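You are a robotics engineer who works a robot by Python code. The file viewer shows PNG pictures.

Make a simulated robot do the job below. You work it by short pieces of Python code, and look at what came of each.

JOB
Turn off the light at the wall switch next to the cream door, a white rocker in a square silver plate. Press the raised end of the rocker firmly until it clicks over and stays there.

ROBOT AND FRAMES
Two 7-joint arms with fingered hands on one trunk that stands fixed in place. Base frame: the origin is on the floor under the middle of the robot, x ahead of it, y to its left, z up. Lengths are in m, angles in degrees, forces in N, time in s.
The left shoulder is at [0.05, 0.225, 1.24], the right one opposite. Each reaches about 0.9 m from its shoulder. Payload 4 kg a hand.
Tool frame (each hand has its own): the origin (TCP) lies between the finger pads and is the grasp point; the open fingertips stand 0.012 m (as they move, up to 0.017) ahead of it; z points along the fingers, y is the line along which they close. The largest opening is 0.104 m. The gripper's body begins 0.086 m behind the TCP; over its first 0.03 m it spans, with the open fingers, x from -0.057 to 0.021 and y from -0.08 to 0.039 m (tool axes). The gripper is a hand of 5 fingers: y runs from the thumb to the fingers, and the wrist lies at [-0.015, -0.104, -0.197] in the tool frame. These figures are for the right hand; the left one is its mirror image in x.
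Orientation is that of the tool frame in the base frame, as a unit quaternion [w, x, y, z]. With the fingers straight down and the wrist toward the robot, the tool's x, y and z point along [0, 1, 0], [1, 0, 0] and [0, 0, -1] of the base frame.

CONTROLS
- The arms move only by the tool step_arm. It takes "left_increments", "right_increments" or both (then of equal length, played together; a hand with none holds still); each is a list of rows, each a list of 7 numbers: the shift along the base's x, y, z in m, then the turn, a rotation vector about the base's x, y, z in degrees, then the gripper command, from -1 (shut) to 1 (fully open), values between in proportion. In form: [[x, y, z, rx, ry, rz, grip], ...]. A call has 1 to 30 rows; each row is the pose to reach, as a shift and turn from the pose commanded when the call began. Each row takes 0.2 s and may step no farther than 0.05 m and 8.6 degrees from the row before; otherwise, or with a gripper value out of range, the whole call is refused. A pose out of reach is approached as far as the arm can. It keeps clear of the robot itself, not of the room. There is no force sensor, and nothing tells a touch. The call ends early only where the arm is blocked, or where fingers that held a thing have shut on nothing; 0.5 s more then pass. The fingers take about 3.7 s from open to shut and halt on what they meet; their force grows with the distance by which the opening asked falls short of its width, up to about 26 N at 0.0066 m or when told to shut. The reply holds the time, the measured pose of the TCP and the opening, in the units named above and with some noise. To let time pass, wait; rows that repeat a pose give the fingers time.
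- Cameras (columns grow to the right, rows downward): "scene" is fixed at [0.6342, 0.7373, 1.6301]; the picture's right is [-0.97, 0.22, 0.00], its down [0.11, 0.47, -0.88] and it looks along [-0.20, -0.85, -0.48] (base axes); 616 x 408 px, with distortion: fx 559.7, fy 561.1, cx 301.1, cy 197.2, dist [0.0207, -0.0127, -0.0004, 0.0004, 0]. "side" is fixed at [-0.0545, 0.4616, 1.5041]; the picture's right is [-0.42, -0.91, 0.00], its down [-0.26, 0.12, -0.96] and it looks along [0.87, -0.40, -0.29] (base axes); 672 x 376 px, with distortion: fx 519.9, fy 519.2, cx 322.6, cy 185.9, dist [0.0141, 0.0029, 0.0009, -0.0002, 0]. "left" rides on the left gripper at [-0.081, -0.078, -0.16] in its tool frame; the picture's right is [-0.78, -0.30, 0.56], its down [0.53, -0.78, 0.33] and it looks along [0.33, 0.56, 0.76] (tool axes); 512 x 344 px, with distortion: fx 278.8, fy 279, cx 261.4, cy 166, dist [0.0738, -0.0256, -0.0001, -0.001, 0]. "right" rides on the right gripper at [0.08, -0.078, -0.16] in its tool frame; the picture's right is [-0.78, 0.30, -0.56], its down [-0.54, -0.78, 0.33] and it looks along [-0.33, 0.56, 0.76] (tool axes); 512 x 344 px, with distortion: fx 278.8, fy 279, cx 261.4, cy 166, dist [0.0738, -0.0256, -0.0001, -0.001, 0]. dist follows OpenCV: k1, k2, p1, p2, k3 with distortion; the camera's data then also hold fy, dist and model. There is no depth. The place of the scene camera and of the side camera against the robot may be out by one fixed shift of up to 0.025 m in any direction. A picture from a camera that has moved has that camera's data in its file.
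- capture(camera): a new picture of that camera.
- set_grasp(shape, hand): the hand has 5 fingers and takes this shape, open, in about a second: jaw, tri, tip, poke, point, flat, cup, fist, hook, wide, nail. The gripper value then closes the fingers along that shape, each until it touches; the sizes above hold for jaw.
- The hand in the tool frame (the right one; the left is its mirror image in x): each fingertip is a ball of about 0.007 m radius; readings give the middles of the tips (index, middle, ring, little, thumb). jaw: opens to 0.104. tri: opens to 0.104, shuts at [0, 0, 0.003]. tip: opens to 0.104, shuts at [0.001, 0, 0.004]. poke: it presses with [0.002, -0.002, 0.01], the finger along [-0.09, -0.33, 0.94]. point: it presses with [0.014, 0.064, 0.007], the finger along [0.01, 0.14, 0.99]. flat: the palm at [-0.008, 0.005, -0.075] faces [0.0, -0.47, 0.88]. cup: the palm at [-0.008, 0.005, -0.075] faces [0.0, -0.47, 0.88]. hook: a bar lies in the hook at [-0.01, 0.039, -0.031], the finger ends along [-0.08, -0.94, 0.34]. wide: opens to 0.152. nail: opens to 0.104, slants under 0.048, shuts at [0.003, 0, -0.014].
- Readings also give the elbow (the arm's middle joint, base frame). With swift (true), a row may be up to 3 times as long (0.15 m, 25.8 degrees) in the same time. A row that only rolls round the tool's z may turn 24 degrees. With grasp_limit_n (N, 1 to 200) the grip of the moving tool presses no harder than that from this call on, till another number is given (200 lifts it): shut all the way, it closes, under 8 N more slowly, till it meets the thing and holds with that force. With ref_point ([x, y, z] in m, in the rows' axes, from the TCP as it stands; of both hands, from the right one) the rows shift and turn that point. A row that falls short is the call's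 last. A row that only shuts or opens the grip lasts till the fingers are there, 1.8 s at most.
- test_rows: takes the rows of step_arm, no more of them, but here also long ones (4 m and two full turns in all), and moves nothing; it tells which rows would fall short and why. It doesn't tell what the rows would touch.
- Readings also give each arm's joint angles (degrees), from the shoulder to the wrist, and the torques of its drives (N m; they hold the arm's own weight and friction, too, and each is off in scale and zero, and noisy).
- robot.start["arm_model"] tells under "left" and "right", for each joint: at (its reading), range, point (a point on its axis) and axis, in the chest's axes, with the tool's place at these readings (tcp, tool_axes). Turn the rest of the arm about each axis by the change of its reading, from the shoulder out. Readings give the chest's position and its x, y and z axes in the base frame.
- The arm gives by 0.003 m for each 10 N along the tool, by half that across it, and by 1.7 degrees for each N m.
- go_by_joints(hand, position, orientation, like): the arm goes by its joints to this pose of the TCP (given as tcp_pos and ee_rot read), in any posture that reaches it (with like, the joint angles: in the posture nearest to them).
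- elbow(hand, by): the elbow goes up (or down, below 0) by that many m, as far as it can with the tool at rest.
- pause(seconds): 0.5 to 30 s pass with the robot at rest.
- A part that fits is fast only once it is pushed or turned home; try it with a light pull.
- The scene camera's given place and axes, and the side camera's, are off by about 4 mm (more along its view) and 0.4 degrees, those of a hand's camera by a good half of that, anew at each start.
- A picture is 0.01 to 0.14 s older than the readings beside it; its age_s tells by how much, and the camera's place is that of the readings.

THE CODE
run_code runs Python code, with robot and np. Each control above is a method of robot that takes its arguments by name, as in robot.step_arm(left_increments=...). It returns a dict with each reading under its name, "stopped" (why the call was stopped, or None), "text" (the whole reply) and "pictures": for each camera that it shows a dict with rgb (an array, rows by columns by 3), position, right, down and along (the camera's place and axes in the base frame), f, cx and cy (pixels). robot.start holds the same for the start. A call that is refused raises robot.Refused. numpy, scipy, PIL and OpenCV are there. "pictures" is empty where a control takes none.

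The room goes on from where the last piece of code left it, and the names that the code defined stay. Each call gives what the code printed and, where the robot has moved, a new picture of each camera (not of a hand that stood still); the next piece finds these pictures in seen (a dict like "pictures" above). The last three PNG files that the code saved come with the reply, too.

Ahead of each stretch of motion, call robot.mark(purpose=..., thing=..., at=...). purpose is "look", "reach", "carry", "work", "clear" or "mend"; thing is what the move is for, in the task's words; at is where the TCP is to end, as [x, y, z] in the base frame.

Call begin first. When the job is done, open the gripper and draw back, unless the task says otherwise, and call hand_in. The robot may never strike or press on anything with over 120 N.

Request:
begin()

```text
The code runs in /workdir/runs/start0.
time_s: 0.0
left_tcp_pos: [0.439, 0.4053, 1.3011]
left_ee_rot: [0.0, 0.578, 0.816, 0.0]
left_width: 0.1037
left_shape: jaw
left_fingertips: [[-0.0064, 0.0579, 0.003], [0.0109, 0.0594, 0.0042], [0.0277, 0.0602, 0.0002], [0.0433, 0.057, -0.019], [-0.0006, -0.0589, 0.0028]]
left_joint angles: [-0.9, 112.4, 33.0, 111.2, 95.3, -85.1, 49.7]
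left_joint torques: [5.48, 11.97, 5.41, -2.03, -0.58, 0.61, -0.02]
left_elbow: [0.0697, 0.5452, 1.385]
right_tcp_pos: [0.462, 0.0002, 1.3858]
right_ee_rot: [0.0, 0.579, 0.815, -0.001]
right_width: 0.104
right_shape: jaw
right_fingertips: [[0.0058, 0.0586, 0.0031], [-0.0118, 0.0592, 0.0037], [-0.0279, 0.0588, 0.0005], [-0.0429, 0.0568, -0.0194], [-0.0004, -0.059, 0.0014]]
right_joint angles: [118.6, 20.0, -64.8, 92.2, 88.1, -102.1, 55.2]
right_joint torques: [17.63, 0.53, 4.39, -0.77, -0.51, 0.33, -0.26]
right_elbow: [0.337, -0.3293, 1.408]
chest position: [0.0004, -0.0004, 1.2404]
chest axes: [[1.0, 0.0, 0.0], [0.0, 1.0, 0.0], [0.0, 0.0, 1.0]]
at 0 s; pictures: scene, right, left, side
```

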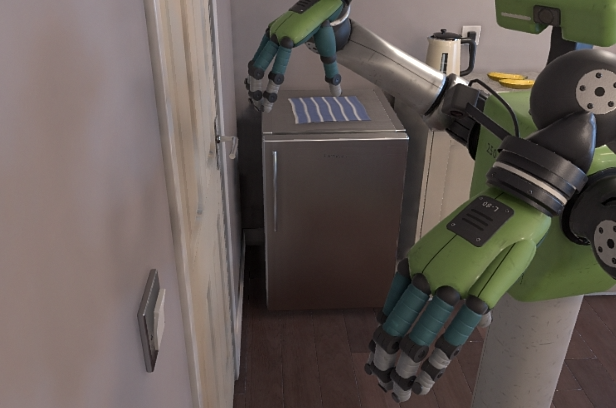

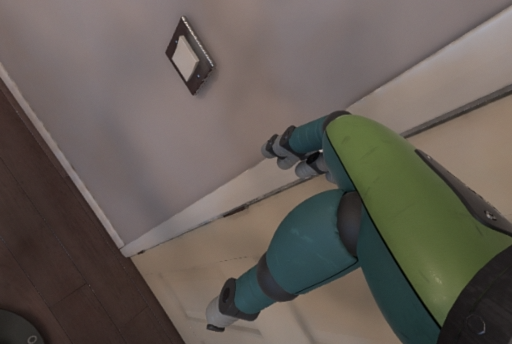

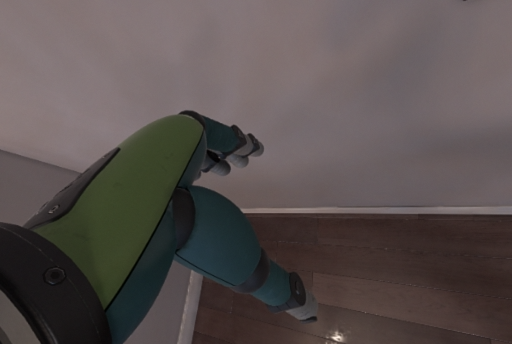

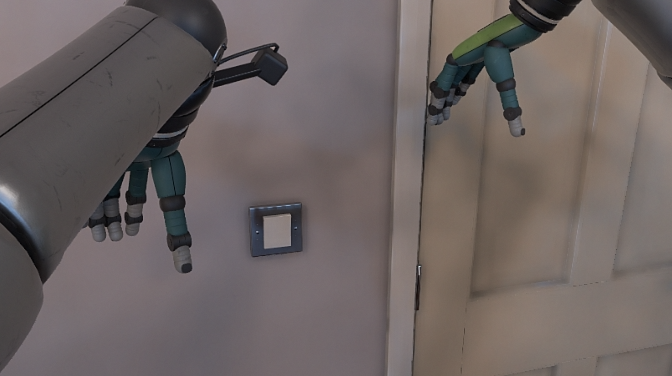

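```python
import cv2
from PIL import Image
P=robot.start["pictures"]
for k,p in P.items():
    print(k,{a:(b if a!='rgb' else b.shape) for a,b in p.items()})
def crop(p,x0,y0,x1,y1,s,name):
    im=Image.fromarray(p['rgb'][y0:y1,x0:x1]).resize(((x1-x0)*s,(y1-y0)*s),Image.BICUBIC); im.save(name)
crop(P['scene'],120,255,190,385,8,'a.png')
crop(P['side'],235,190,315,270,11,'b.png')
crop(P['right'],150,5,230,105,10,'c.png')
print(robot.start['arm_model'])
```

```text
scene {'position': array([0.6342, 0.7373, 1.6301]), 'right': array([-0.9745,  0.2244,  0.    ]), 'down': array([ 0.1082,  0.47  , -0.876 ]), 'along': array([-0.1966, -0.8537, -0.4823]), 'f': 559.7, 'cx': 301.1, 'cy': 197.2, 'fy': 561.1, 'dist': array([ 0.0207, -0.0127, -0.0004,  0.0004,  0.    ]), 'model': 'radial', 'age_s': 0.071, 'rgb': (408, 616, 3)}
right {'position': array([0.3599, 0.0504, 1.5454]), 'right': array([ 0.5363, -0.6345,  0.5565]), 'down': array([-0.556 , -0.7617, -0.3327]), 'along': array([ 0.635 , -0.131 , -0.7613]), 'f': 278.8, 'cx': 261.4, 'cy': 166.0, 'fy': 279.0, 'dist': array([ 0.0738, -0.0256, -0.0001, -0.001 ,  0.    ]), 'model': 'radial', 'age_s': 0.034, 'rgb': (344, 512, 3)}
left {'position': array([0.3909, 0.3036, 1.4624]), 'right': array([-0.0212, -0.8307, -0.5563]), 'down': array([-0.9099,  0.2466, -0.3334]), 'along': array([ 0.4142,  0.4992, -0.7611]), 'f': 278.8, 'cx': 261.4, 'cy': 166.0, 'fy': 279.0, 'dist': array([ 0.0738, -0.0256, -0.0001, -0.001 ,  0.    ]), 'model': 'radial', 'age_s': 0.05, 'rgb': (344, 512, 3)}
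side {'position': array([-0.0545,  0.4616,  1.5041]), 'right': array([-0.4189, -0.9081,  0.    ]), 'down': array([-0.2645,  0.122 , -0.9566]), 'along': array([ 0.8687, -0.4007, -0.2913]), 'f': 519.9, 'cx': 322.6, 'cy': 185.9, 'fy': 519.2, 'dist': array([ 0.0141,  0.0029,  0.0009, -0.0002,  0.    ]), 'model': 'radial', 'age_s': 0.087, 'rgb': (376, 672, 3)}
{'left': {'at': [-0.85, 112.42, 33.0, 111.2, 95.29, -85.07, 49.68], 'range': [[-66.0, 170.0], [-23.0, 147.0], [-147.0, 147.0], [2.0, 144.0], [-164.0, 164.0], [-115.0, 115.0], [-172.0, 172.0]], 'point': [[0.05, 0.155, 0.0], [0.05, 0.225, 0.0], [0.0506, 0.3221, 0.04], [0.0689, 0.5444, 0.1433], [0.1582, 0.5044, 0.1877], [0.3348, 0.3859, 0.2595], [0.366, 0.3969, 0.2156]], 'axis': [[0.0, -1.0, 0.0], [0.9999, 0.0, -0.0149], [-0.0057, -0.9244, -0.3814], [0.533, 0.3199, -0.7833], [-0.7868, 0.528, -0.3197], [-0.3591, -0.8129, -0.4586], [-0.5678, -0.1997, 0.7986]], 'slides': [False, False, False, False, False, False, False], 'tcp': [0.4383, 0.4064, 0.0622], 'tool_axes': [[-0.3323, 0.9432, -0.0005], [0.9432, 0.3323, 0.0001], [0.0003, -0.0004, -1.0]]}, 'right': {'at': [118.63, 19.99, -64.8, 92.23, 88.11, -102.15, 55.19], 'range': [[-66.0, 170.0], [-23.0, 147.0], [-147.0, 147.0], [2.0, 144.0], [-164.0, 164.0], [-115.0, 115.0], [-172.0, 172.0]], 'point': [[0.05, -0.155, 0.0], [0.05, -0.225, 0.0], [0.1366, -0.2609, 0.0473], [0.3401, -0.3276, 0.1681], [0.3603, -0.2427, 0.2307], [0.3682, -0.049, 0.3438], [0.3995, -0.038, 0.2998]], 'axis': [[0.0, -1.0, 0.0], [0.4792, 0.0, -0.8777], [0.8248, -0.3418, 0.4503], [-0.5613, -0.4001, 0.7244], [0.0353, 0.863, 0.504], [0.8079, -0.3215, 0.4939], [0.5676, 0.1994, -0.7988]], 'slides': [False, False, False, False, False, False, False], 'tcp': [0.4618, -0.0002, 0.1465], 'tool_axes': [[-0.3312, 0.9436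, 0.0002], [0.9436, 0.3312, -0.0002], [-0.0003, 0.0001, -1.0]]}}
at 0 s; pictures: a.png, b.png, c.png
```

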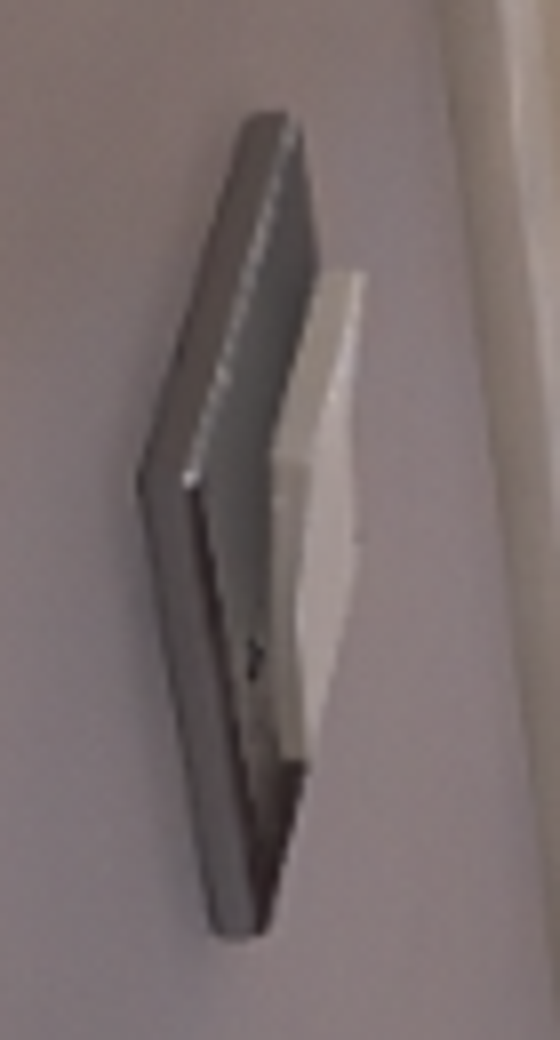

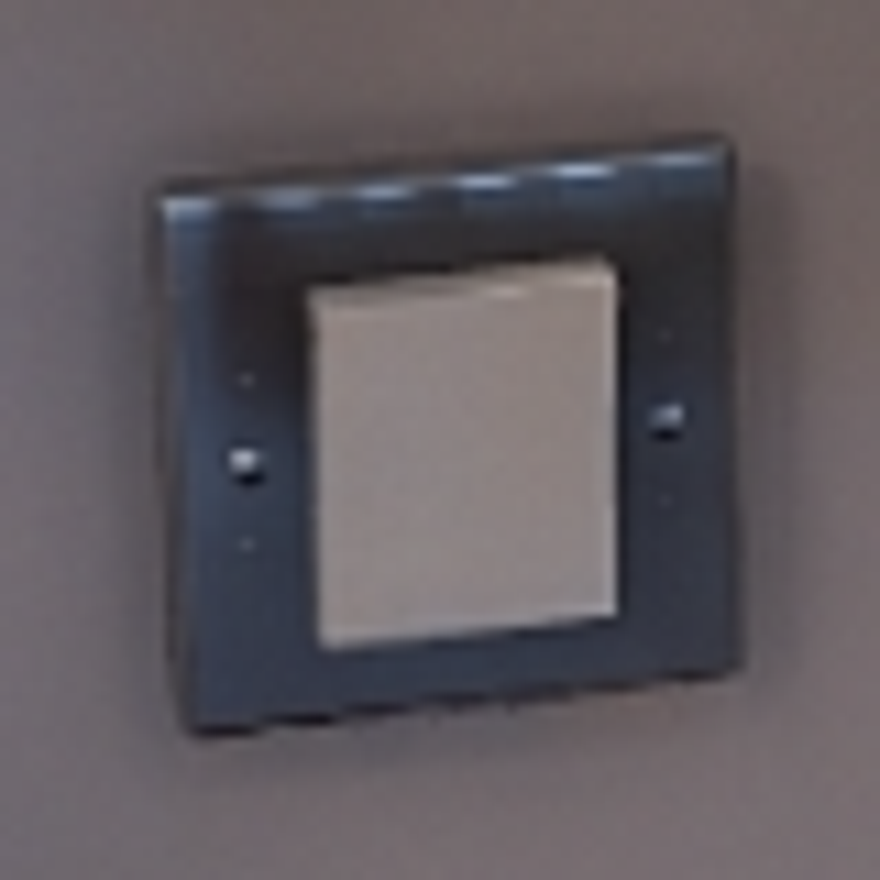

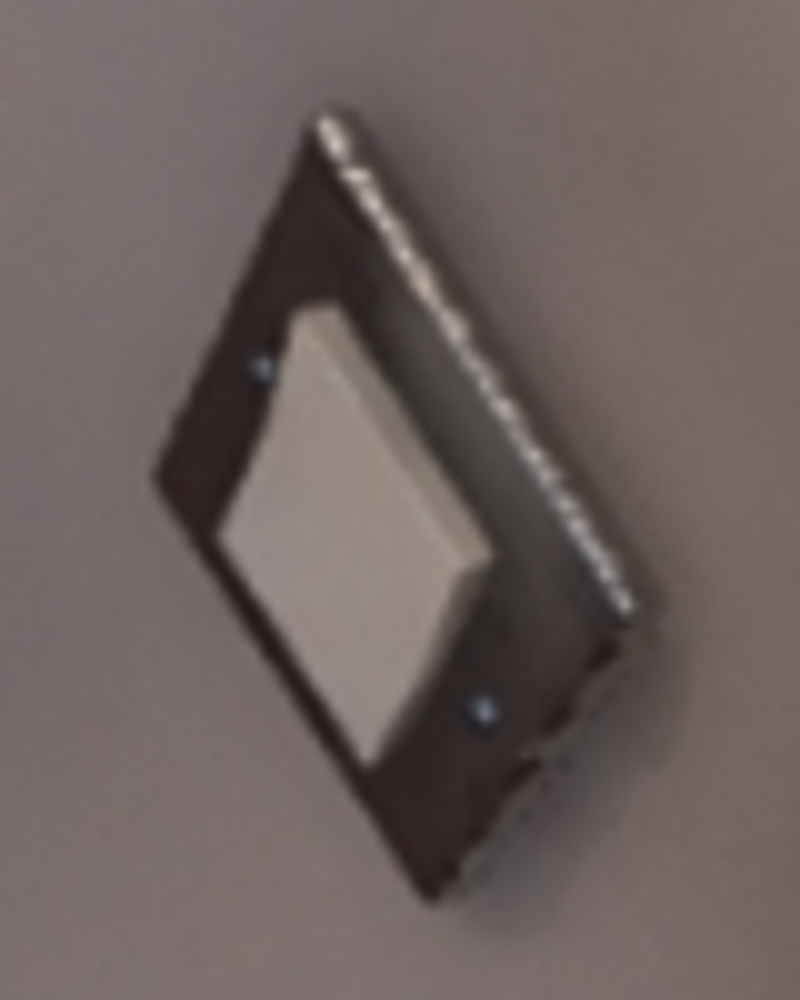

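```python
def avg(cam,n=8):
    ps=[robot.capture(camera=cam)['pictures'][cam] for _ in range(n)]
    p=dict(ps[-1]); p['rgb']=np.clip(np.mean([q['rgb'].astype(float) for q in ps],0),0,255).astype(np.uint8)
    for k in ['position','right','down','along']: p[k]=np.mean([q[k] for q in ps],0)
    return p
A={c:avg(c) for c in ['scene','side','right','left']}
def K(p): return np.array([[p['f'],0,p['cx']],[0,p['fy'],p['cy']],[0,0,1]])
def ray(p,uv):
    n=cv2.undistortPoints(np.array([[uv]],float),K(p),np.array(p['dist'],float))[0,0]
    d=n[0]*p['right']+n[1]*p['down']+p['along']; return np.array(p['position']),d/np.linalg.norm(d)
def proj(p,X):
    X=np.atleast_2d(X)-p['position']; C=np.stack([X@p['right'],X@p['down'],X@p['along']],1)
    return cv2.projectPoints(C,np.zeros(3),np.zeros(3),K(p),np.array(p['dist'],float))[0][:,0]
def tri(rs):
    M=sum(np.eye(3)-np.outer(d,d) for o,d in rs); b=sum((np.eye(3)-np.outer(d,d))@o for o,d in rs)
    X=np.linalg.solve(M,b); return X,[round(float(np.linalg.norm(np.cross(X-o,d))),4) for o,d in rs]
sc=lambda u,v:(120+u/8-.5,255+v/8-.5)
sd=lambda u,v:(235+u/11-.5,190+v/11-.5)
rt=lambda u,v:(150+u/10-.5,5+v/10-.5)
obs={'pTL':dict(scene=sc(190,483),side=sd(168,205),right=rt(322,120)),
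'pTR':dict(scene=sc(293,122),side=sd(730,152),right=rt(630,612)),
'pBL':dict(scene=sc(262,935),side=sd(195,735),right=rt(152,478)),
'pBR':dict(side=sd(742,675),right=rt(432,905)),
'rTL':dict(scene=sc(310,462),side=sd(316,308),right=rt(294,318)),
'rTR':dict(scene=sc(366,272),side=sd(617,278),right=rt(462,572)),
'rBL':dict(scene=sc(308,760),side=sd(325,648),right=rt(218,540)),
'rBR':dict(scene=sc(360,560),side=sd(617,612),right=rt(366,770)),
'sL':dict(scene=sc(256,660),side=sd(246,465),right=rt(262,368)),
'sR':dict(side=sd(668,418),right=rt(484,710))}
for k,o in obs.items():
    X,e=tri([ray(P[c],uv) for c,uv in o.items()]); print(k,X.round(4),e)
def crop2(p,x0,y0,x1,y1,s,name,g=1.5):
    a=np.clip(p['rgb'][y0:y1,x0:x1].astype(float)*g,0,255).astype(np.uint8)
    Image.fromarray(a).resize(((x1-x0)*s,(y1-y0)*s),Image.BICUBIC).save(name)
crop2(A['scene'],120,255,190,385,8,'a.png')
crop2(A['side'],235,190,315,270,11,'b.png')
crop2(A['right'],150,5,230,105,10,'c.png')
```

```text
pTL [0.6944 0.242  1.229 ] [0.0014, 0.0033, 0.0026]
pTR [0.6811 0.1598 1.2284] [0.002, 0.0043, 0.0033]
pBL [0.6943 0.242  1.1459] [0.002, 0.0036, 0.0035]
pBR [0.6781 0.1585 1.1481] [0.0034, 0.0034]
rTL [0.6796 0.2245 1.2148] [0.0014, 0.004, 0.0041]
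rTR [0.6722 0.1811 1.2148] [0.0019, 0.0045, 0.0036]
rBL [0.6862 0.2232 1.1594] [0.0016, 0.0039, 0.0041]
rBR [0.6788 0.1798 1.1593] [0.002, 0.0047, 0.0043]
sL [0.6909 0.2325 1.1883] [0.0014, 0.0037, 0.0032]
sR [0.6784 0.1696 1.191 ] [0.0035, 0.0035]
at 0 s; pictures: a.png, b.png, c.png
```

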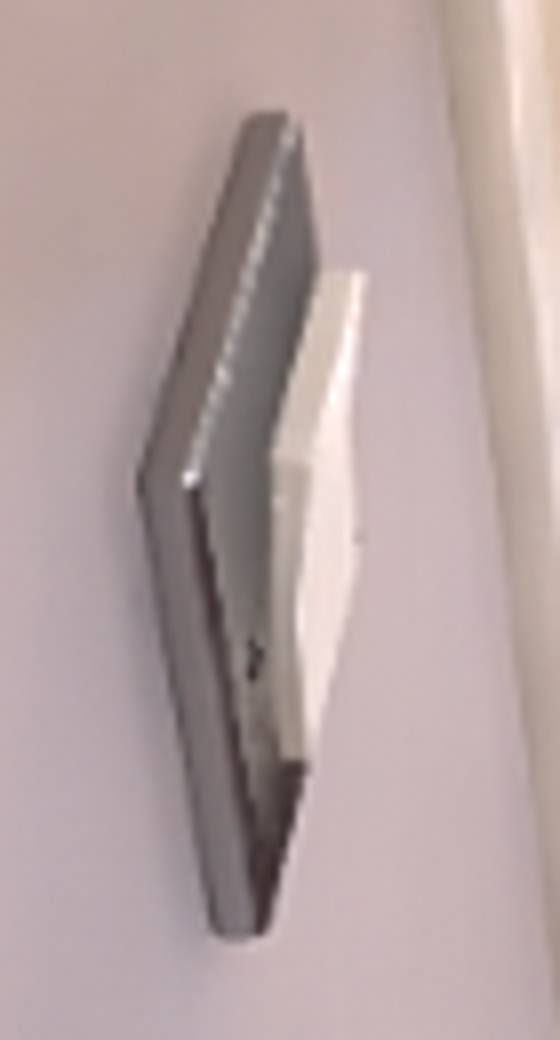

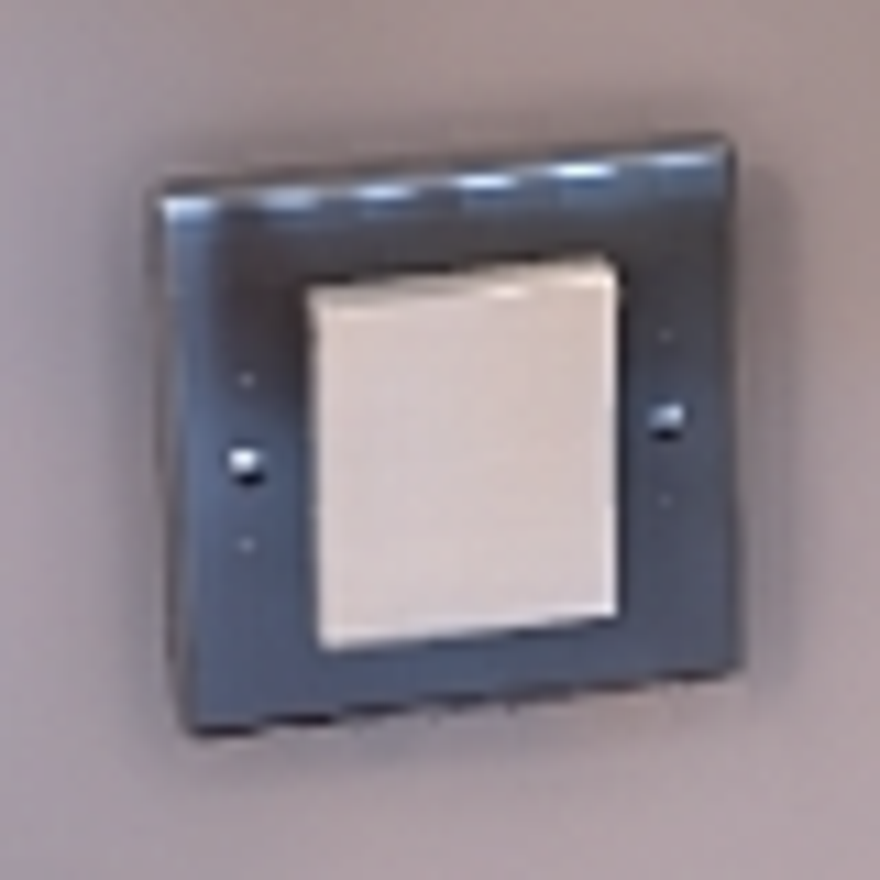

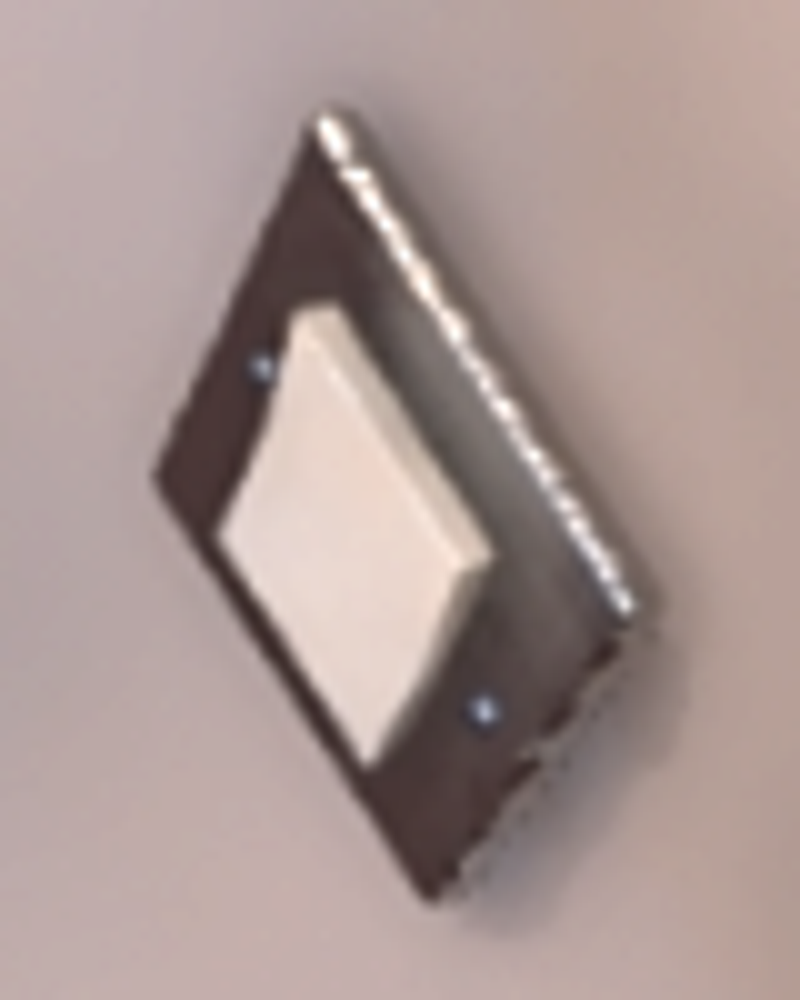

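```python
from scipy.spatial.transform import Rotation as R
from PIL import ImageDraw
S=robot.start
def Rq(q): return R.from_quat([q[1],q[2],q[3],q[0]])
def tips(r,h): return Rq(r[h+'_ee_rot']).apply(np.array(r[h+'_fingertips']))+np.array(r[h+'_tcp_pos'])
def over(p,X,box,s,g=1.5,rad=0.007):
    x0,y0,x1,y1=box
    a=np.clip(p['rgb'][y0:y1,x0:x1].astype(float)*g,0,255).astype(np.uint8)
    im=Image.fromarray(a).resize(((x1-x0)*s,(y1-y0)*s),Image.BICUBIC); d=ImageDraw.Draw(im)
    for x,uv in zip(np.atleast_2d(X),proj(p,X)):
        u=(uv[0]+.5-x0)*s; v=(uv[1]+.5-y0)*s; r=max(2,rad*p['f']/((x-p['position'])@p['along'])*s)
        d.ellipse([u-r,v-r,u+r,v+r],outline='red')
    return im
def cat(ims):
    W=sum(i.width for i in ims);H=max(i.height for i in ims);o=Image.new('RGB',(W,H));x=0
    for i in ims:o.paste(i,(x,0));x+=i.width
    return o
TL=tips(S,'left');TR=tips(S,'right');print(TL,TR)
cat([over(A['side'],TL,(75,180,205,290),6),over(A['side'],TR,(415,60,545,150),6)]).save('a.png')
cat([over(A['scene'],TL,(350,290,510,408),5),over(A['scene'],TR,(235,40,355,125),6)]).save('b.png')
```

```text
[[0.49574358 0.41847329 1.2981    ]
 [0.49141861 0.43529098 1.2969    ]
 [0.48659919 0.45140474 1.3009    ]
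 [0.47840451 0.46505931 1.3201    ]
 [0.38363561 0.38519145 1.2983    ]] [[ 0.51542169  0.02496041  1.38259772]
 [ 0.52178079  0.00853772  1.38201713]
 [ 0.52670627 -0.00679152  1.38523643]
 [ 0.52977818 -0.02158149  1.40515703]
 [ 0.40641792 -0.01960034  1.38449669]]
at 0 s; pictures: a.png, b.png
```

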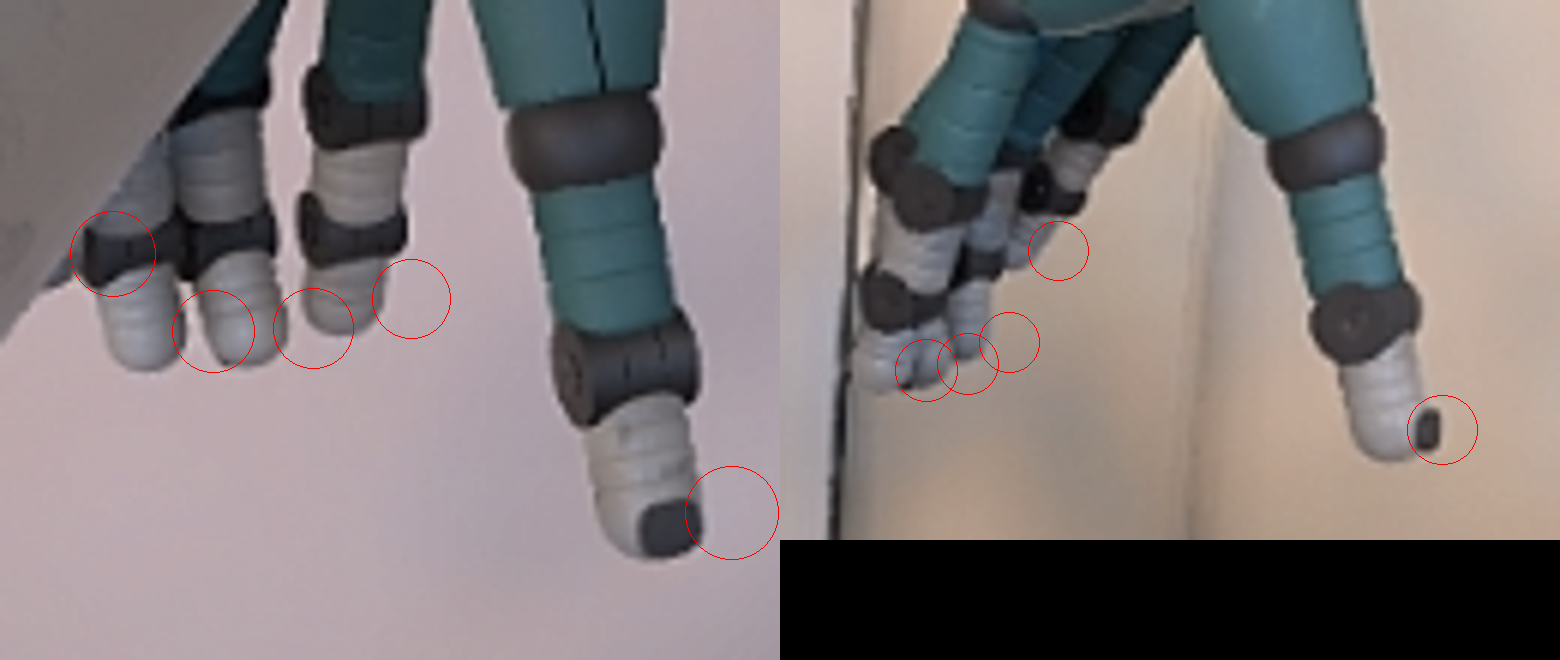

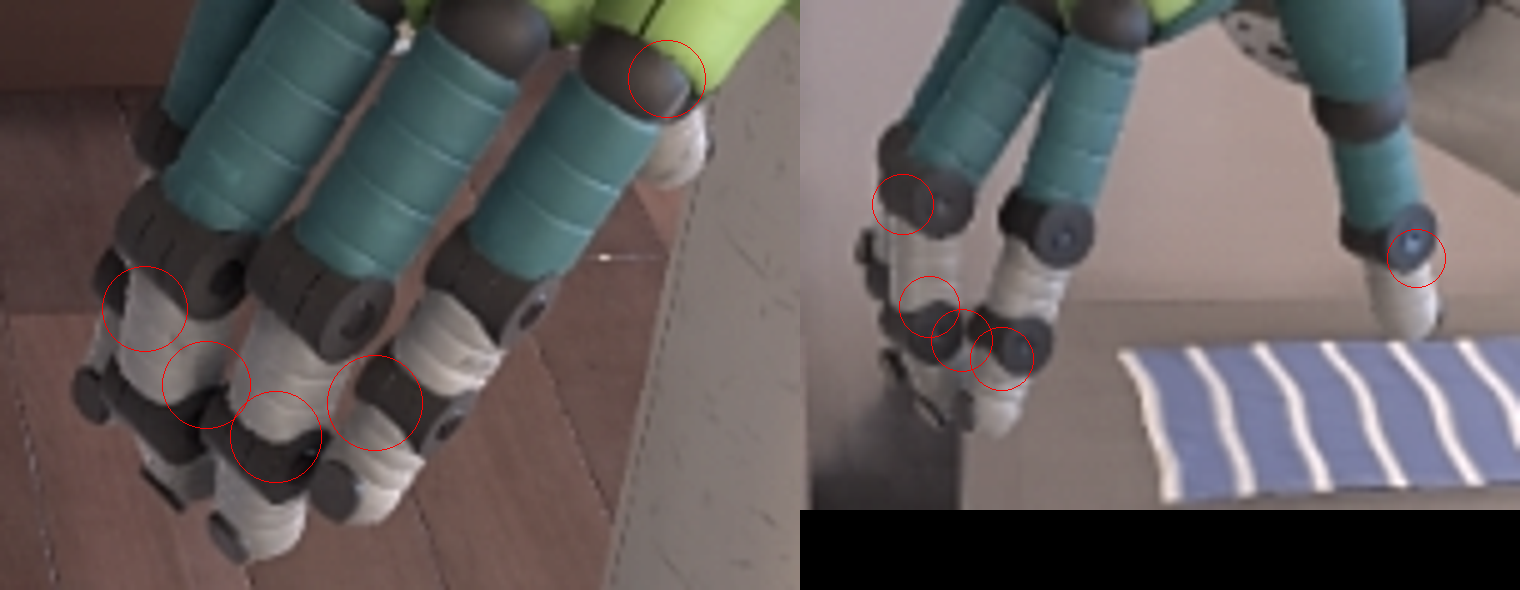

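```python
from scipy.optimize import least_squares
f=lambda x0,y0,s,u,v:(x0+u/s-.5,y0+v/s-.5)
known=[('side',TL[0],f(75,180,6,343,297)),('side',TL[1],f(75,180,6,244,327)),('side',TL[2],f(75,180,6,143,331)),('side',TL[4],f(75,180,6,650,511)),
('side',TR[0],f(415,60,6,102,365)),('side',TR[4],f(415,60,6,608,428)),('side',TR[2],f(415,60,6,186,335)),
('scene',TL[4],f(350,290,5,668,150)),('scene',TL[3],f(350,290,5,362,480)),('scene',TL[2],f(350,290,5,260,517)),
('scene',TR[0],f(235,40,6,192,407)),('scene',TR[4],f(235,40,6,608,310))]
def adj(p,t,w):
    q=dict(p); r=R.from_rotvec(w); q['position']=np.array(p['position'])+t
    for k in['right','down','along']: q[k]=r.apply(p[k])
    return q
def model(m):
    c=m[:3];a=m[3];hp,hw,hh,dt,db,hs=m[4:10]
    n=np.array([np.cos(a),np.sin(a),0]);l=np.array([-np.sin(a),np.cos(a),0]);z=np.array([0,0,1.])
    return dict(pTL=c+hp*l+hp*z,pTR=c-hp*l+hp*z,pBL=c+hp*l-hp*z,pBR=c-hp*l-hp*z,
      rTL=c+hw*l+hh*z-dt*n,rTR=c-hw*l+hh*z-dt*n,rBL=c+hw*l-hh*z-db*n,rBR=c-hw*l-hh*z-db*n,sL=c+hs*l-.001*n,sR=c-hs*l-.001*n)
def cams(x):
    return dict(scene=adj(A['scene'],x[10:13]+x[13:16],x[16:19]),side=adj(A['side'],x[10:13]+x[19:22],x[22:25]),right=adj(A['right'],x[25:28],x[28:31]))
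def res(x):
    C=cams(x);M=model(x);r=[]
    for c,X,uv in known: r+=list((proj(C[c],X)[0]-uv)/1.0)
    for k,o in obs.items():
        for c,uv in o.items(): r+=list((proj(C[c],M[k])[0]-uv)/0.7)
    r+=list(x[10:13]/.014)+list(x[13:16]/.003)+list(x[19:22]/.003)+list(x[16:19]/.005)+list(x[22:25]/.005)+list(x[25:28]/.002)+list(x[28:31]/.003)
    return np.array(r)
x0=np.zeros(31);x0[:10]=[.687,.2,1.188,-.165,.042,.022,.028,.011,.005,.031]
sol=least_squares(res,x0,x_scale=0.01);x=sol.x
cov=np.linalg.inv(sol.jac.T@sol.jac)
np.set_printoptions(suppress=True,precision=4,linewidth=150)
print(x,np.degrees(x[3]));print(np.sqrt(np.diag(cov))[:13]);print(sol.fun.round(1))
M=model(x);print(M); print(proj(A['left'],np.array(list(M.values()))))
crop2(A['left'],440,0,500,30,12,'a.png')
```

```text
[ 0.6815  0.1923  1.192  -0.1634  0.0413  0.0218  0.0274  0.0117  0.0051  0.031  -0.0043 -0.0099 -0.0003 -0.0007  0.0017  0.0009 -0.0078  0.0066
  0.0025  0.0005 -0.0022 -0.0009  0.0012 -0.0007  0.0018  0.0018 -0.0025 -0.0002 -0.0023 -0.0012 -0.0027] -9.361719156480676
[0.0012 0.001  0.0011 0.0077 0.0003 0.0003 0.0004 0.0006 0.0006 0.0005 0.0025 0.0024 0.0027]
[ 0.2  0.1  0.2  0.1 -0.1 -0.1  0.4  0.1 -0.4  0.3  0.5 -0.5 -0.3  0.5 -1.  -0.7  0.2  0.9  0.4  0.1 -0.4 -0.3  0.1 -0.9  0.2 -0.3 -0.3 -0.5 -0.4
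  0.3  0.2 -0.4  0.2 -0.1  0.2  0.   0.5 -0.1 -0.8 -0.2  0.4  0.7 -0.4 -0.5 -0.6 -0.3  0.9  0.3  0.3 -0.1  0.6 -0.6 -0.5 -0.2  0.2  0.2  0.  -0.3
  0.8  0.3 -0.2 -0.3  0.3 -0.3 -0.2 -0.1 -0.1  0.2  0.3 -0.6 -1.2  0.6  0.4  0.2  0.1  0.8  0.1  0.8 -0.3  0.6 -0.3 -0.7 -0.  -0.2  0.6  0.3  0.2
 -0.7 -0.3 -1.6  1.3  0.5  0.2 -0.1  0.4  0.9 -1.3 -0.1 -0.8 -0.4 -0.9]
{'pTL': array([0.6882, 0.233 , 1.2333]), 'pTR': array([0.6748, 0.1516, 1.2333]), 'pBL': array([0.6882, 0.233 , 1.1507]), 'pBR': array([0.6748, 0.1516, 1.1507]), 'rTL': array([0.6735, 0.2157, 1.2194]), 'rTR': array([0.6664, 0.1728, 1.2194]), 'rBL': array([0.68  , 0.2146, 1.1646]), 'rBR': array([0.6729, 0.1717, 1.1646]), 'sL': array([0.6855, 0.2231, 1.192 ]), 'sR': array([0.6754, 0.1619, 1.192 ])}
[[ 461.5854  -70.0913]
 [ 589.9815 -125.852 ]
 [ 462.7249    1.5481]
 [ 569.3419  -35.6913]
 [ 490.4627  -58.591 ]
 [ 558.5358  -86.7454]
 [ 486.6152  -13.4714]
 [ 545.3136  -34.5768]
 [ 475.3119  -34.9041]
 [ 564.0823  -69.8197]]
at 0 s; pictures: a.png
```

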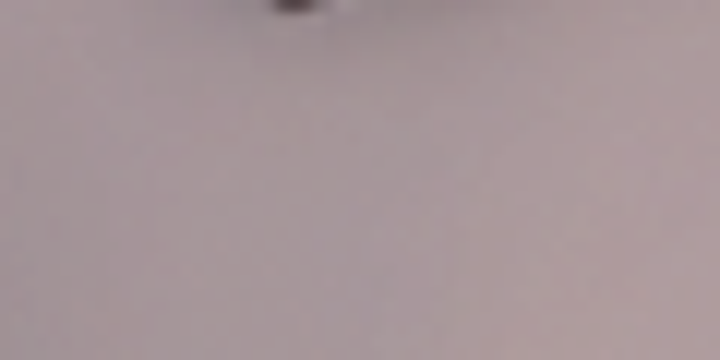

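```python
c0=x[:3].copy();a=x[3];n=np.array([np.cos(a),np.sin(a),0]);l=np.array([-np.sin(a),np.cos(a),0]);up=np.array([0,0,1.])
C=cams(x)
press=c0+0.018*up-0.0094*n
def Rgoal(roll,pitch):
    R0=R.from_matrix(np.stack([l,up,n],1))
    return R.from_rotvec(n*np.radians(roll))*R.from_rotvec(-l*np.radians(pitch))*R0
def path(p0,R0,p1,R1,N,g=1):
    w=(R1*R0.inv()).as_rotvec(degrees=True);rows=[]
    t=np.linspace(0,1,N+1); v=np.minimum(1,np.minimum((t[:-1]+.5/N)/.2,(1-t[:-1]-.5/N)/.25)); s=np.cumsum(v)/v.sum()
    return [list(map(float,np.r_[(p1-p0)*k,w*k,g])) for k in s]
for h,sx in(('left',-1),('right',1)):
    p0=np.array(S[h+'_tcp_pos']);R0=Rq(S[h+'_ee_rot'])
    for roll in (-30,0,30):
        R1=Rgoal(roll,0);p1=press-0.04*n-R1.apply([0.002*sx,-0.002,0.01])
        rows=path(p0,R0,p1,R1,18)
        r=robot.test_rows(**{h+'_increments':rows})
        print(h,roll,np.linalg.norm(rows[-1][3:6]).round(1),r['text'])
```

```text
left -30 90.0 every row is in reach
left fingertips at the last pose, as now bent (base frame): [[0.629, 0.229, 1.265], [0.633, 0.244, 1.257], [0.631, 0.259, 1.25], [0.615, 0.274, 1.24], [0.62, 0.176, 1.161]]
left 0 93.5 every row is in reach
left fingertips at the last pose, as now bent (base frame): [[0.624, 0.199, 1.271], [0.628, 0.215, 1.272], [0.627, 0.233, 1.273], [0.611, 0.251, 1.27], [0.624, 0.205, 1.154]]
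left 30 103.9 every row is in reach
left fingertips at the last pose, as now bent (base frame): [[0.62, 0.17, 1.261], [0.623, 0.183, 1.27], [0.621, 0.198, 1.28], [0.605, 0.216, 1.285], [0.629, 0.233, 1.163]]
right -30 90.1 every row is in reach
right fingertips at the last pose, as now bent (base frame): [[0.631, 0.234, 1.261], [0.63, 0.22, 1.27], [0.623, 0.206, 1.279], [0.602, 0.195, 1.284], [0.62, 0.171, 1.162]]
right 0 93.6 every row is in reach
right fingertips at the last pose, as now bent (base frame): [[0.626, 0.205, 1.271], [0.624, 0.188, 1.272], [0.618, 0.172, 1.272], [0.597, 0.16, 1.27], [0.624, 0.199, 1.154]]
right 30 103.9 right hand would fall short: row 16, 17, 18 (row 16: the arm would meet the robot's body; short by 0.008 m and 3.0 degrees; no clear posture reaches the last pose from here; it does with the tool turned by [2.0, 13.0, 7.0] degrees about the base axes)
right fingertips at the last pose, as now bent (base frame): [[0.621, 0.175, 1.265], [0.62, 0.16, 1.257], [0.613, 0.146, 1.249], [0.593, 0.137, 1.239], [0.629, 0.228, 1.16]]
at 0 s; pictures: scene, side
```

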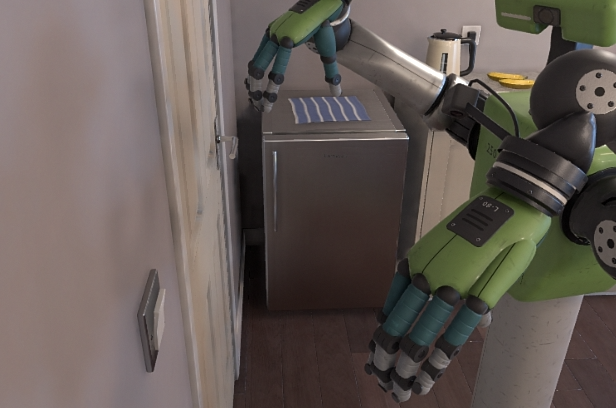

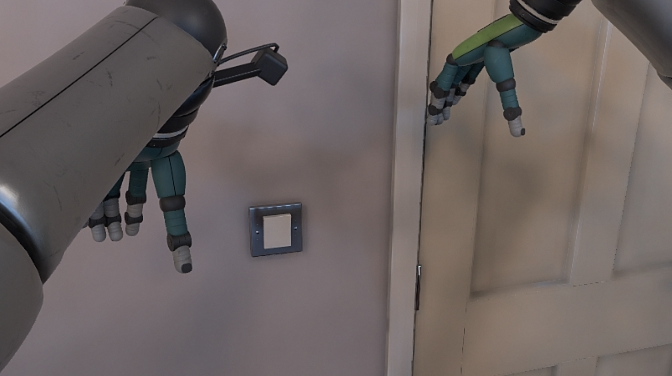

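```python
tipL=np.array([-0.002,-0.002,0.01])
R1=Rgoal(0,0);p1=press-0.03*n-R1.apply(tipL)
robot.mark(purpose="reach",thing="raised end of the white rocker of the wall switch",at=[float(v) for v in p1])
r=robot.set_grasp(shape='poke',hand='left');print(r['text'])
p0=np.array(r['left_tcp_pos']);R0=Rq(r['left_ee_rot'])
rows=path(p0,R0,p1,R1,15)
t=robot.test_rows(left_increments=rows);print(t['text'])
if 'every row is in reach' in t['text']:
    r=robot.step_arm(left_increments=rows);print(r['text'],p1,R1.as_quat())
```

```text
time_s: 1.6
left_tcp_pos: [0.4389, 0.4052, 1.3012]
left_ee_rot: [0.0, 0.578, 0.816, 0.0]
left_width: 0.0
left_shape: poke
left_fingertips: [[-0.0019, 0.0071, 0.0048], [0.0087, -0.0026, -0.0438], [0.0247, -0.0075, -0.0502], [0.038, -0.0092, -0.0564], [-0.011, 0.0017, -0.0372]]
left_joint angles: [-0.8, 112.4, 33.0, 111.2, 95.3, -85.1, 49.7]
left_joint torques: [5.28, 11.37, 4.99, -2.91, -0.61, 0.53, -0.06]
left_elbow: [0.0697, 0.5452, 1.385]
right_tcp_pos: [0.4619, 0.0002, 1.3858]
right_ee_rot: [0.0, 0.579, 0.815, -0.001]
right_width: 0.104
right_shape: jaw
right_fingertips: [[0.0058, 0.0586, 0.0031], [-0.0118, 0.0592, 0.0037], [-0.0279, 0.0588, 0.0005], [-0.0429, 0.0568, -0.0194], [-0.0004, -0.059, 0.0014]]
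right_joint angles: [118.6, 20.0, -64.8, 92.2, 88.1, -102.1, 55.2]
right_joint torques: [17.74, 0.42, 4.37, -0.52, -0.46, 0.26, -0.2]
right_elbow: [0.337, -0.3293, 1.408]
chest position: [0.0004, -0.0004, 1.2404]
chest axes: [[1.0, 0.0, 0.0], [0.0, 1.0, 0.0], [0.0, 0.0, 1.0]]
every row is in reach
left fingertips at the last pose, as now bent (base frame): [[0.637, 0.201, 1.22], [0.592, 0.219, 1.21], [0.587, 0.236, 1.206], [0.583, 0.25, 1.203], [0.593, 0.199, 1.215]]
time_s: 5.1
left_tcp_pos: [0.6325, 0.2041, 1.214]
left_ee_rot: [0.54, 0.54, 0.458, 0.456]
left_width: 0.0
left_shape: poke
left_fingertips: [[-0.0023, 0.0011, 0.0028], [0.0087, -0.0042, -0.0472], [0.0257, -0.0068, -0.0548], [0.0366, -0.0086, -0.0628], [-0.006, -0.0029, -0.0412]]
left_joint angles: [-66.3, 137.7, 33.8, 112.4, -48.5, -91.9, 145.5]
left_joint torques: [13.05, 3.49, 4.61, -0.8, -0.44, -0.82, -0.1]
left_elbow: [0.302, 0.4541, 1.3288]
right_tcp_pos: [0.4619, 0.0004, 1.3859]
right_ee_rot: [0.0, 0.579, 0.815, -0.001]
right_width: 0.104
right_shape: jaw
right_fingertips: [[0.0058, 0.0586, 0.0031], [-0.0118, 0.0592, 0.0037], [-0.0279, 0.0588, 0.0005], [-0.0429, 0.0568, -0.0194], [-0.0004, -0.059, 0.0014]]
right_joint angles: [118.6, 20.0, -64.8, 92.2, 88.1, -102.1, 55.2]
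right_joint torques: [17.2, 1.25, 4.35, -0.78, -0.46, 0.35, -0.24]
right_elbow: [0.337, -0.3293, 1.408]
left joints allow a turn about the tool's z of: [140.0, -30.0]
chest position: [0.0003, -0.0002, 1.2404]
chest axes: [[1.0, 0.0, 0.0001], [0.0, 1.0, -0.0001], [-0.0001, 0.0001, 1.0]] [0.6331 0.2023 1.212 ] [0.5391 0.4575 0.4575 0.5391]
at 5 s; pictures: scene, left, side
```

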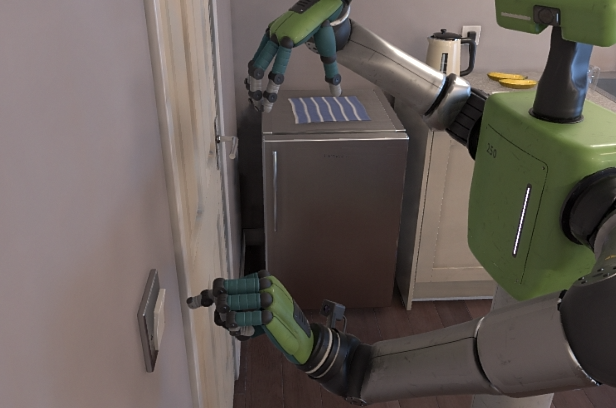

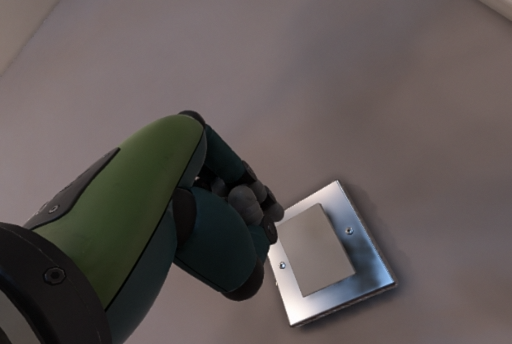

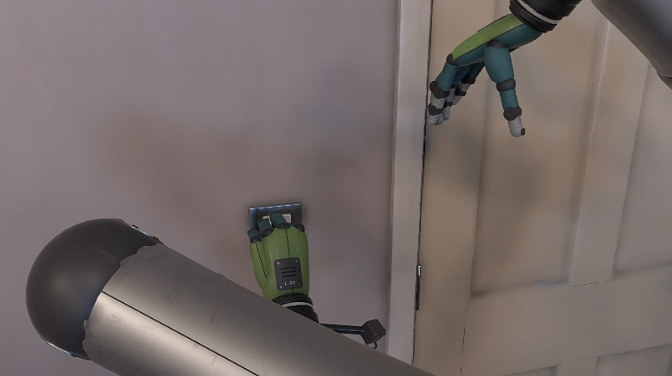

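```python
B={c:avg(c,5) for c in['scene','left','side']}
r=robot.capture(camera='left');print(r['text'])
r1=r
```

```text
taken
at 5 s; pictures: none, as the robot has not moved
```

```python
st=dict(left_tcp_pos=[0.6325, 0.2041, 1.214],left_ee_rot=[0.54, 0.54, 0.458, 0.456],left_fingertips=[[-0.0023, 0.0011, 0.0028]])
T=tips(st,'left');print(T,(T[0]-c0)@np.stack([n,l,up],1))
def fix(p,c):
    q=dict(C[c]);q['rgb']=p['rgb'];return q
pts=np.array(list(M.values())+[press])
over(B['left'],pts,(240,160,420,340),6,rad=0.001).save('a.png')
over(fix(B['scene'],'scene'),np.r_[T,[press-0.007*n]],(120,250,280,385),7).save('b.png')
print(B['left']['position'],seen['left']['position'])
print(robot.test_rows(left_increments=[list(map(float,np.r_[n*d,0,0,0,1])) for d in (0.01,0.02,0.03,0.04)])['text'])
```

```text
[[0.6349 0.2014 1.2151]] [-0.0474  0.0013  0.0231]
[0.4609 0.1504 1.1366] [0.4609 0.1504 1.1366]
every row is in reach
left fingertips at the last pose, as now bent (base frame): [[0.675, 0.195, 1.214], [0.627, 0.214, 1.209], [0.622, 0.231, 1.206], [0.617, 0.244, 1.204], [0.631, 0.198, 1.21]]
at 5 s; pictures: scene, side, a.png, b.png
```

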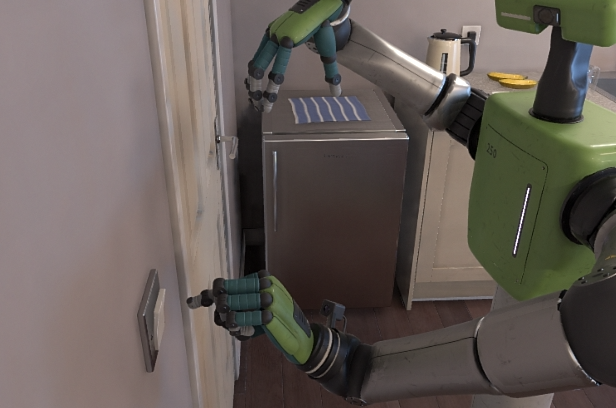

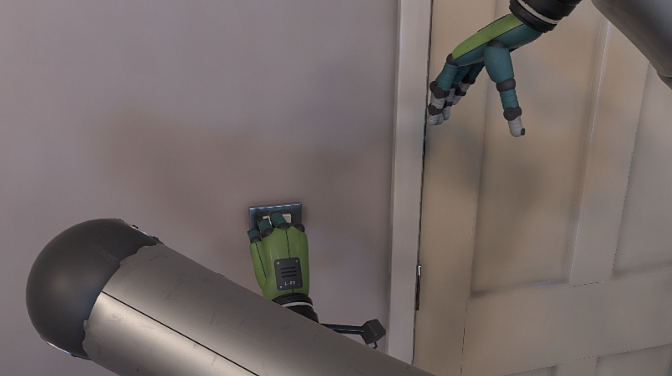

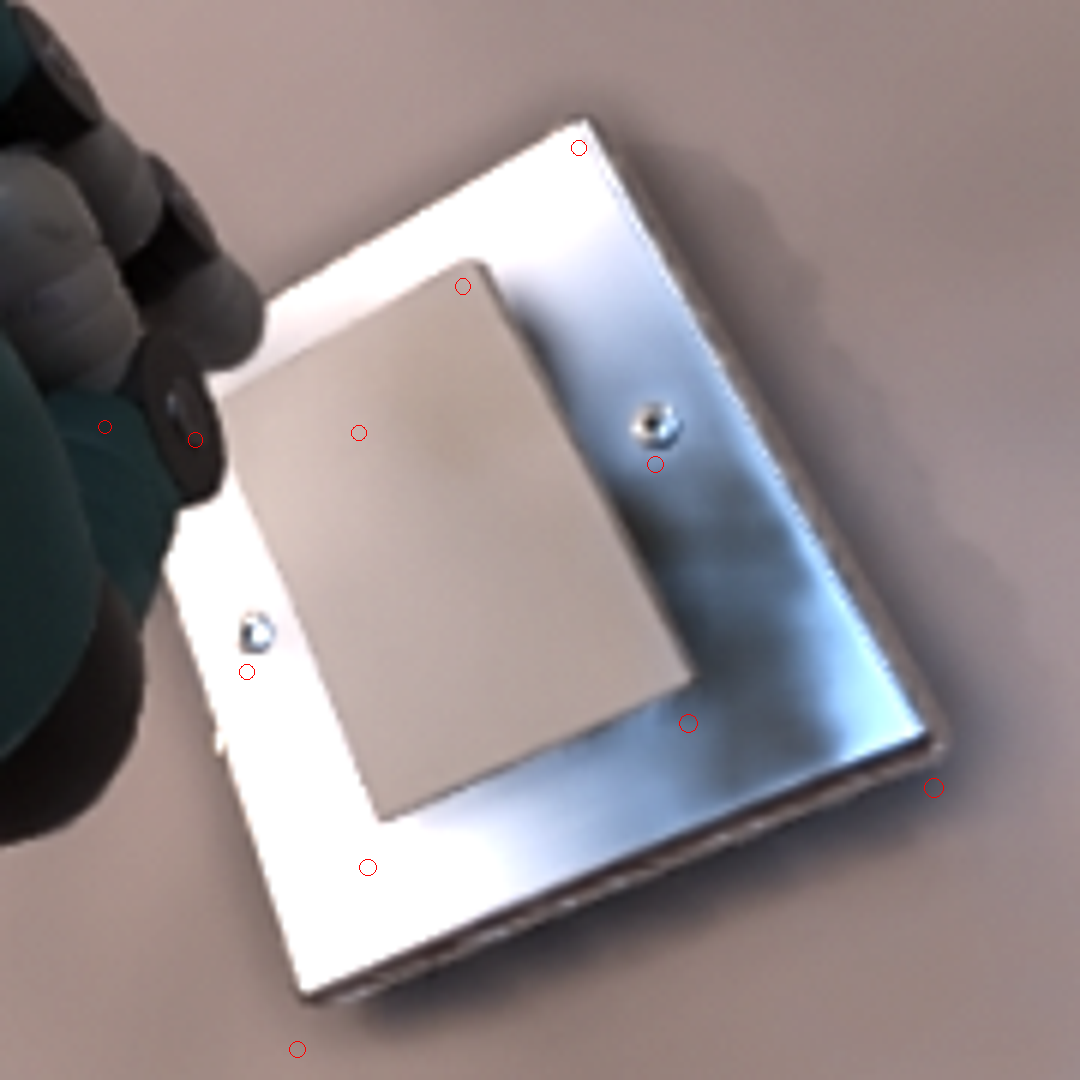

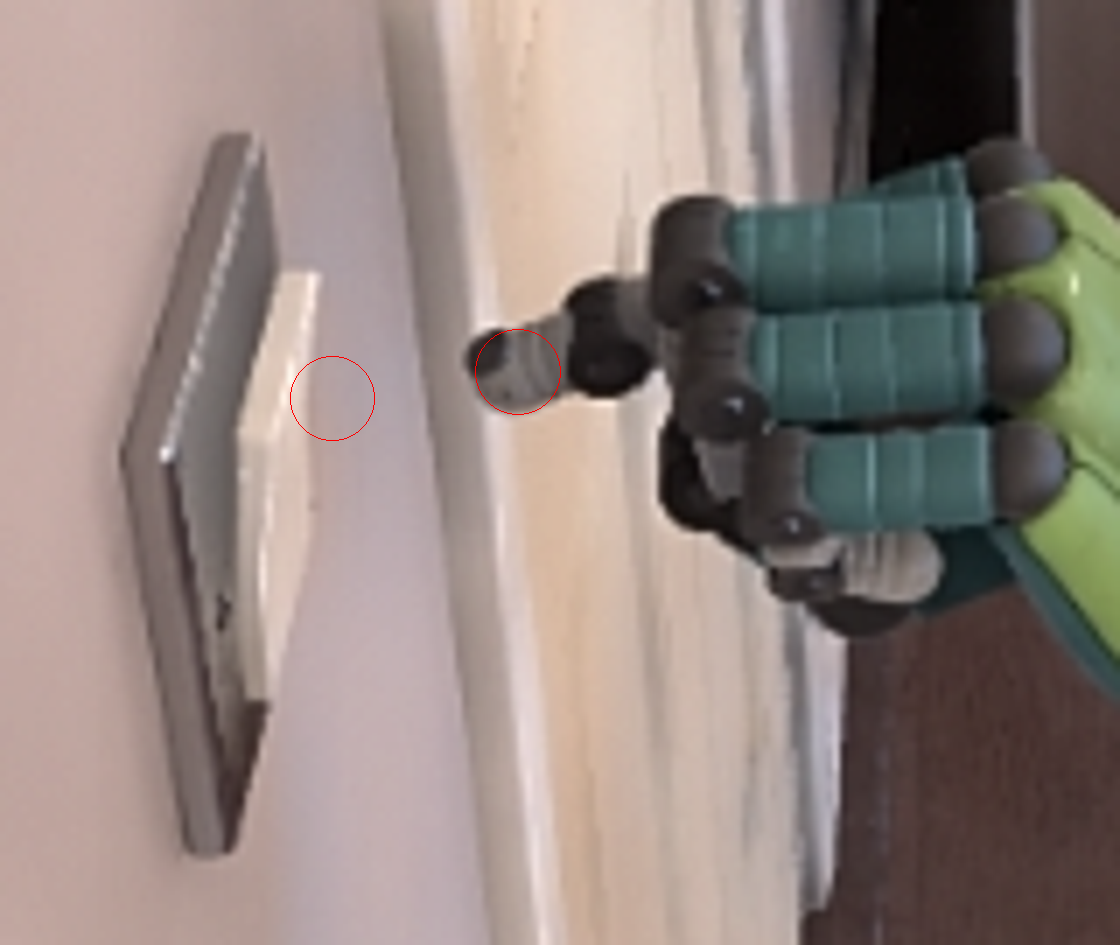

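```python
cat([over(A['left'],TL,(190,115,280,190),8,2.2),over(A['left'],TL,(270,265,340,335),8,2.2)]).save('a.png')
cat([over(A['right'],TR,(250,115,345,195),8,2),over(A['right'],TR,(190,275,260,344),8,2)]).save('b.png')
over(B['left'],T,(245,180,305,240),12,2.5).save('c.png')
```

```text
at 5 s; pictures: a.png, b.png, c.png
```

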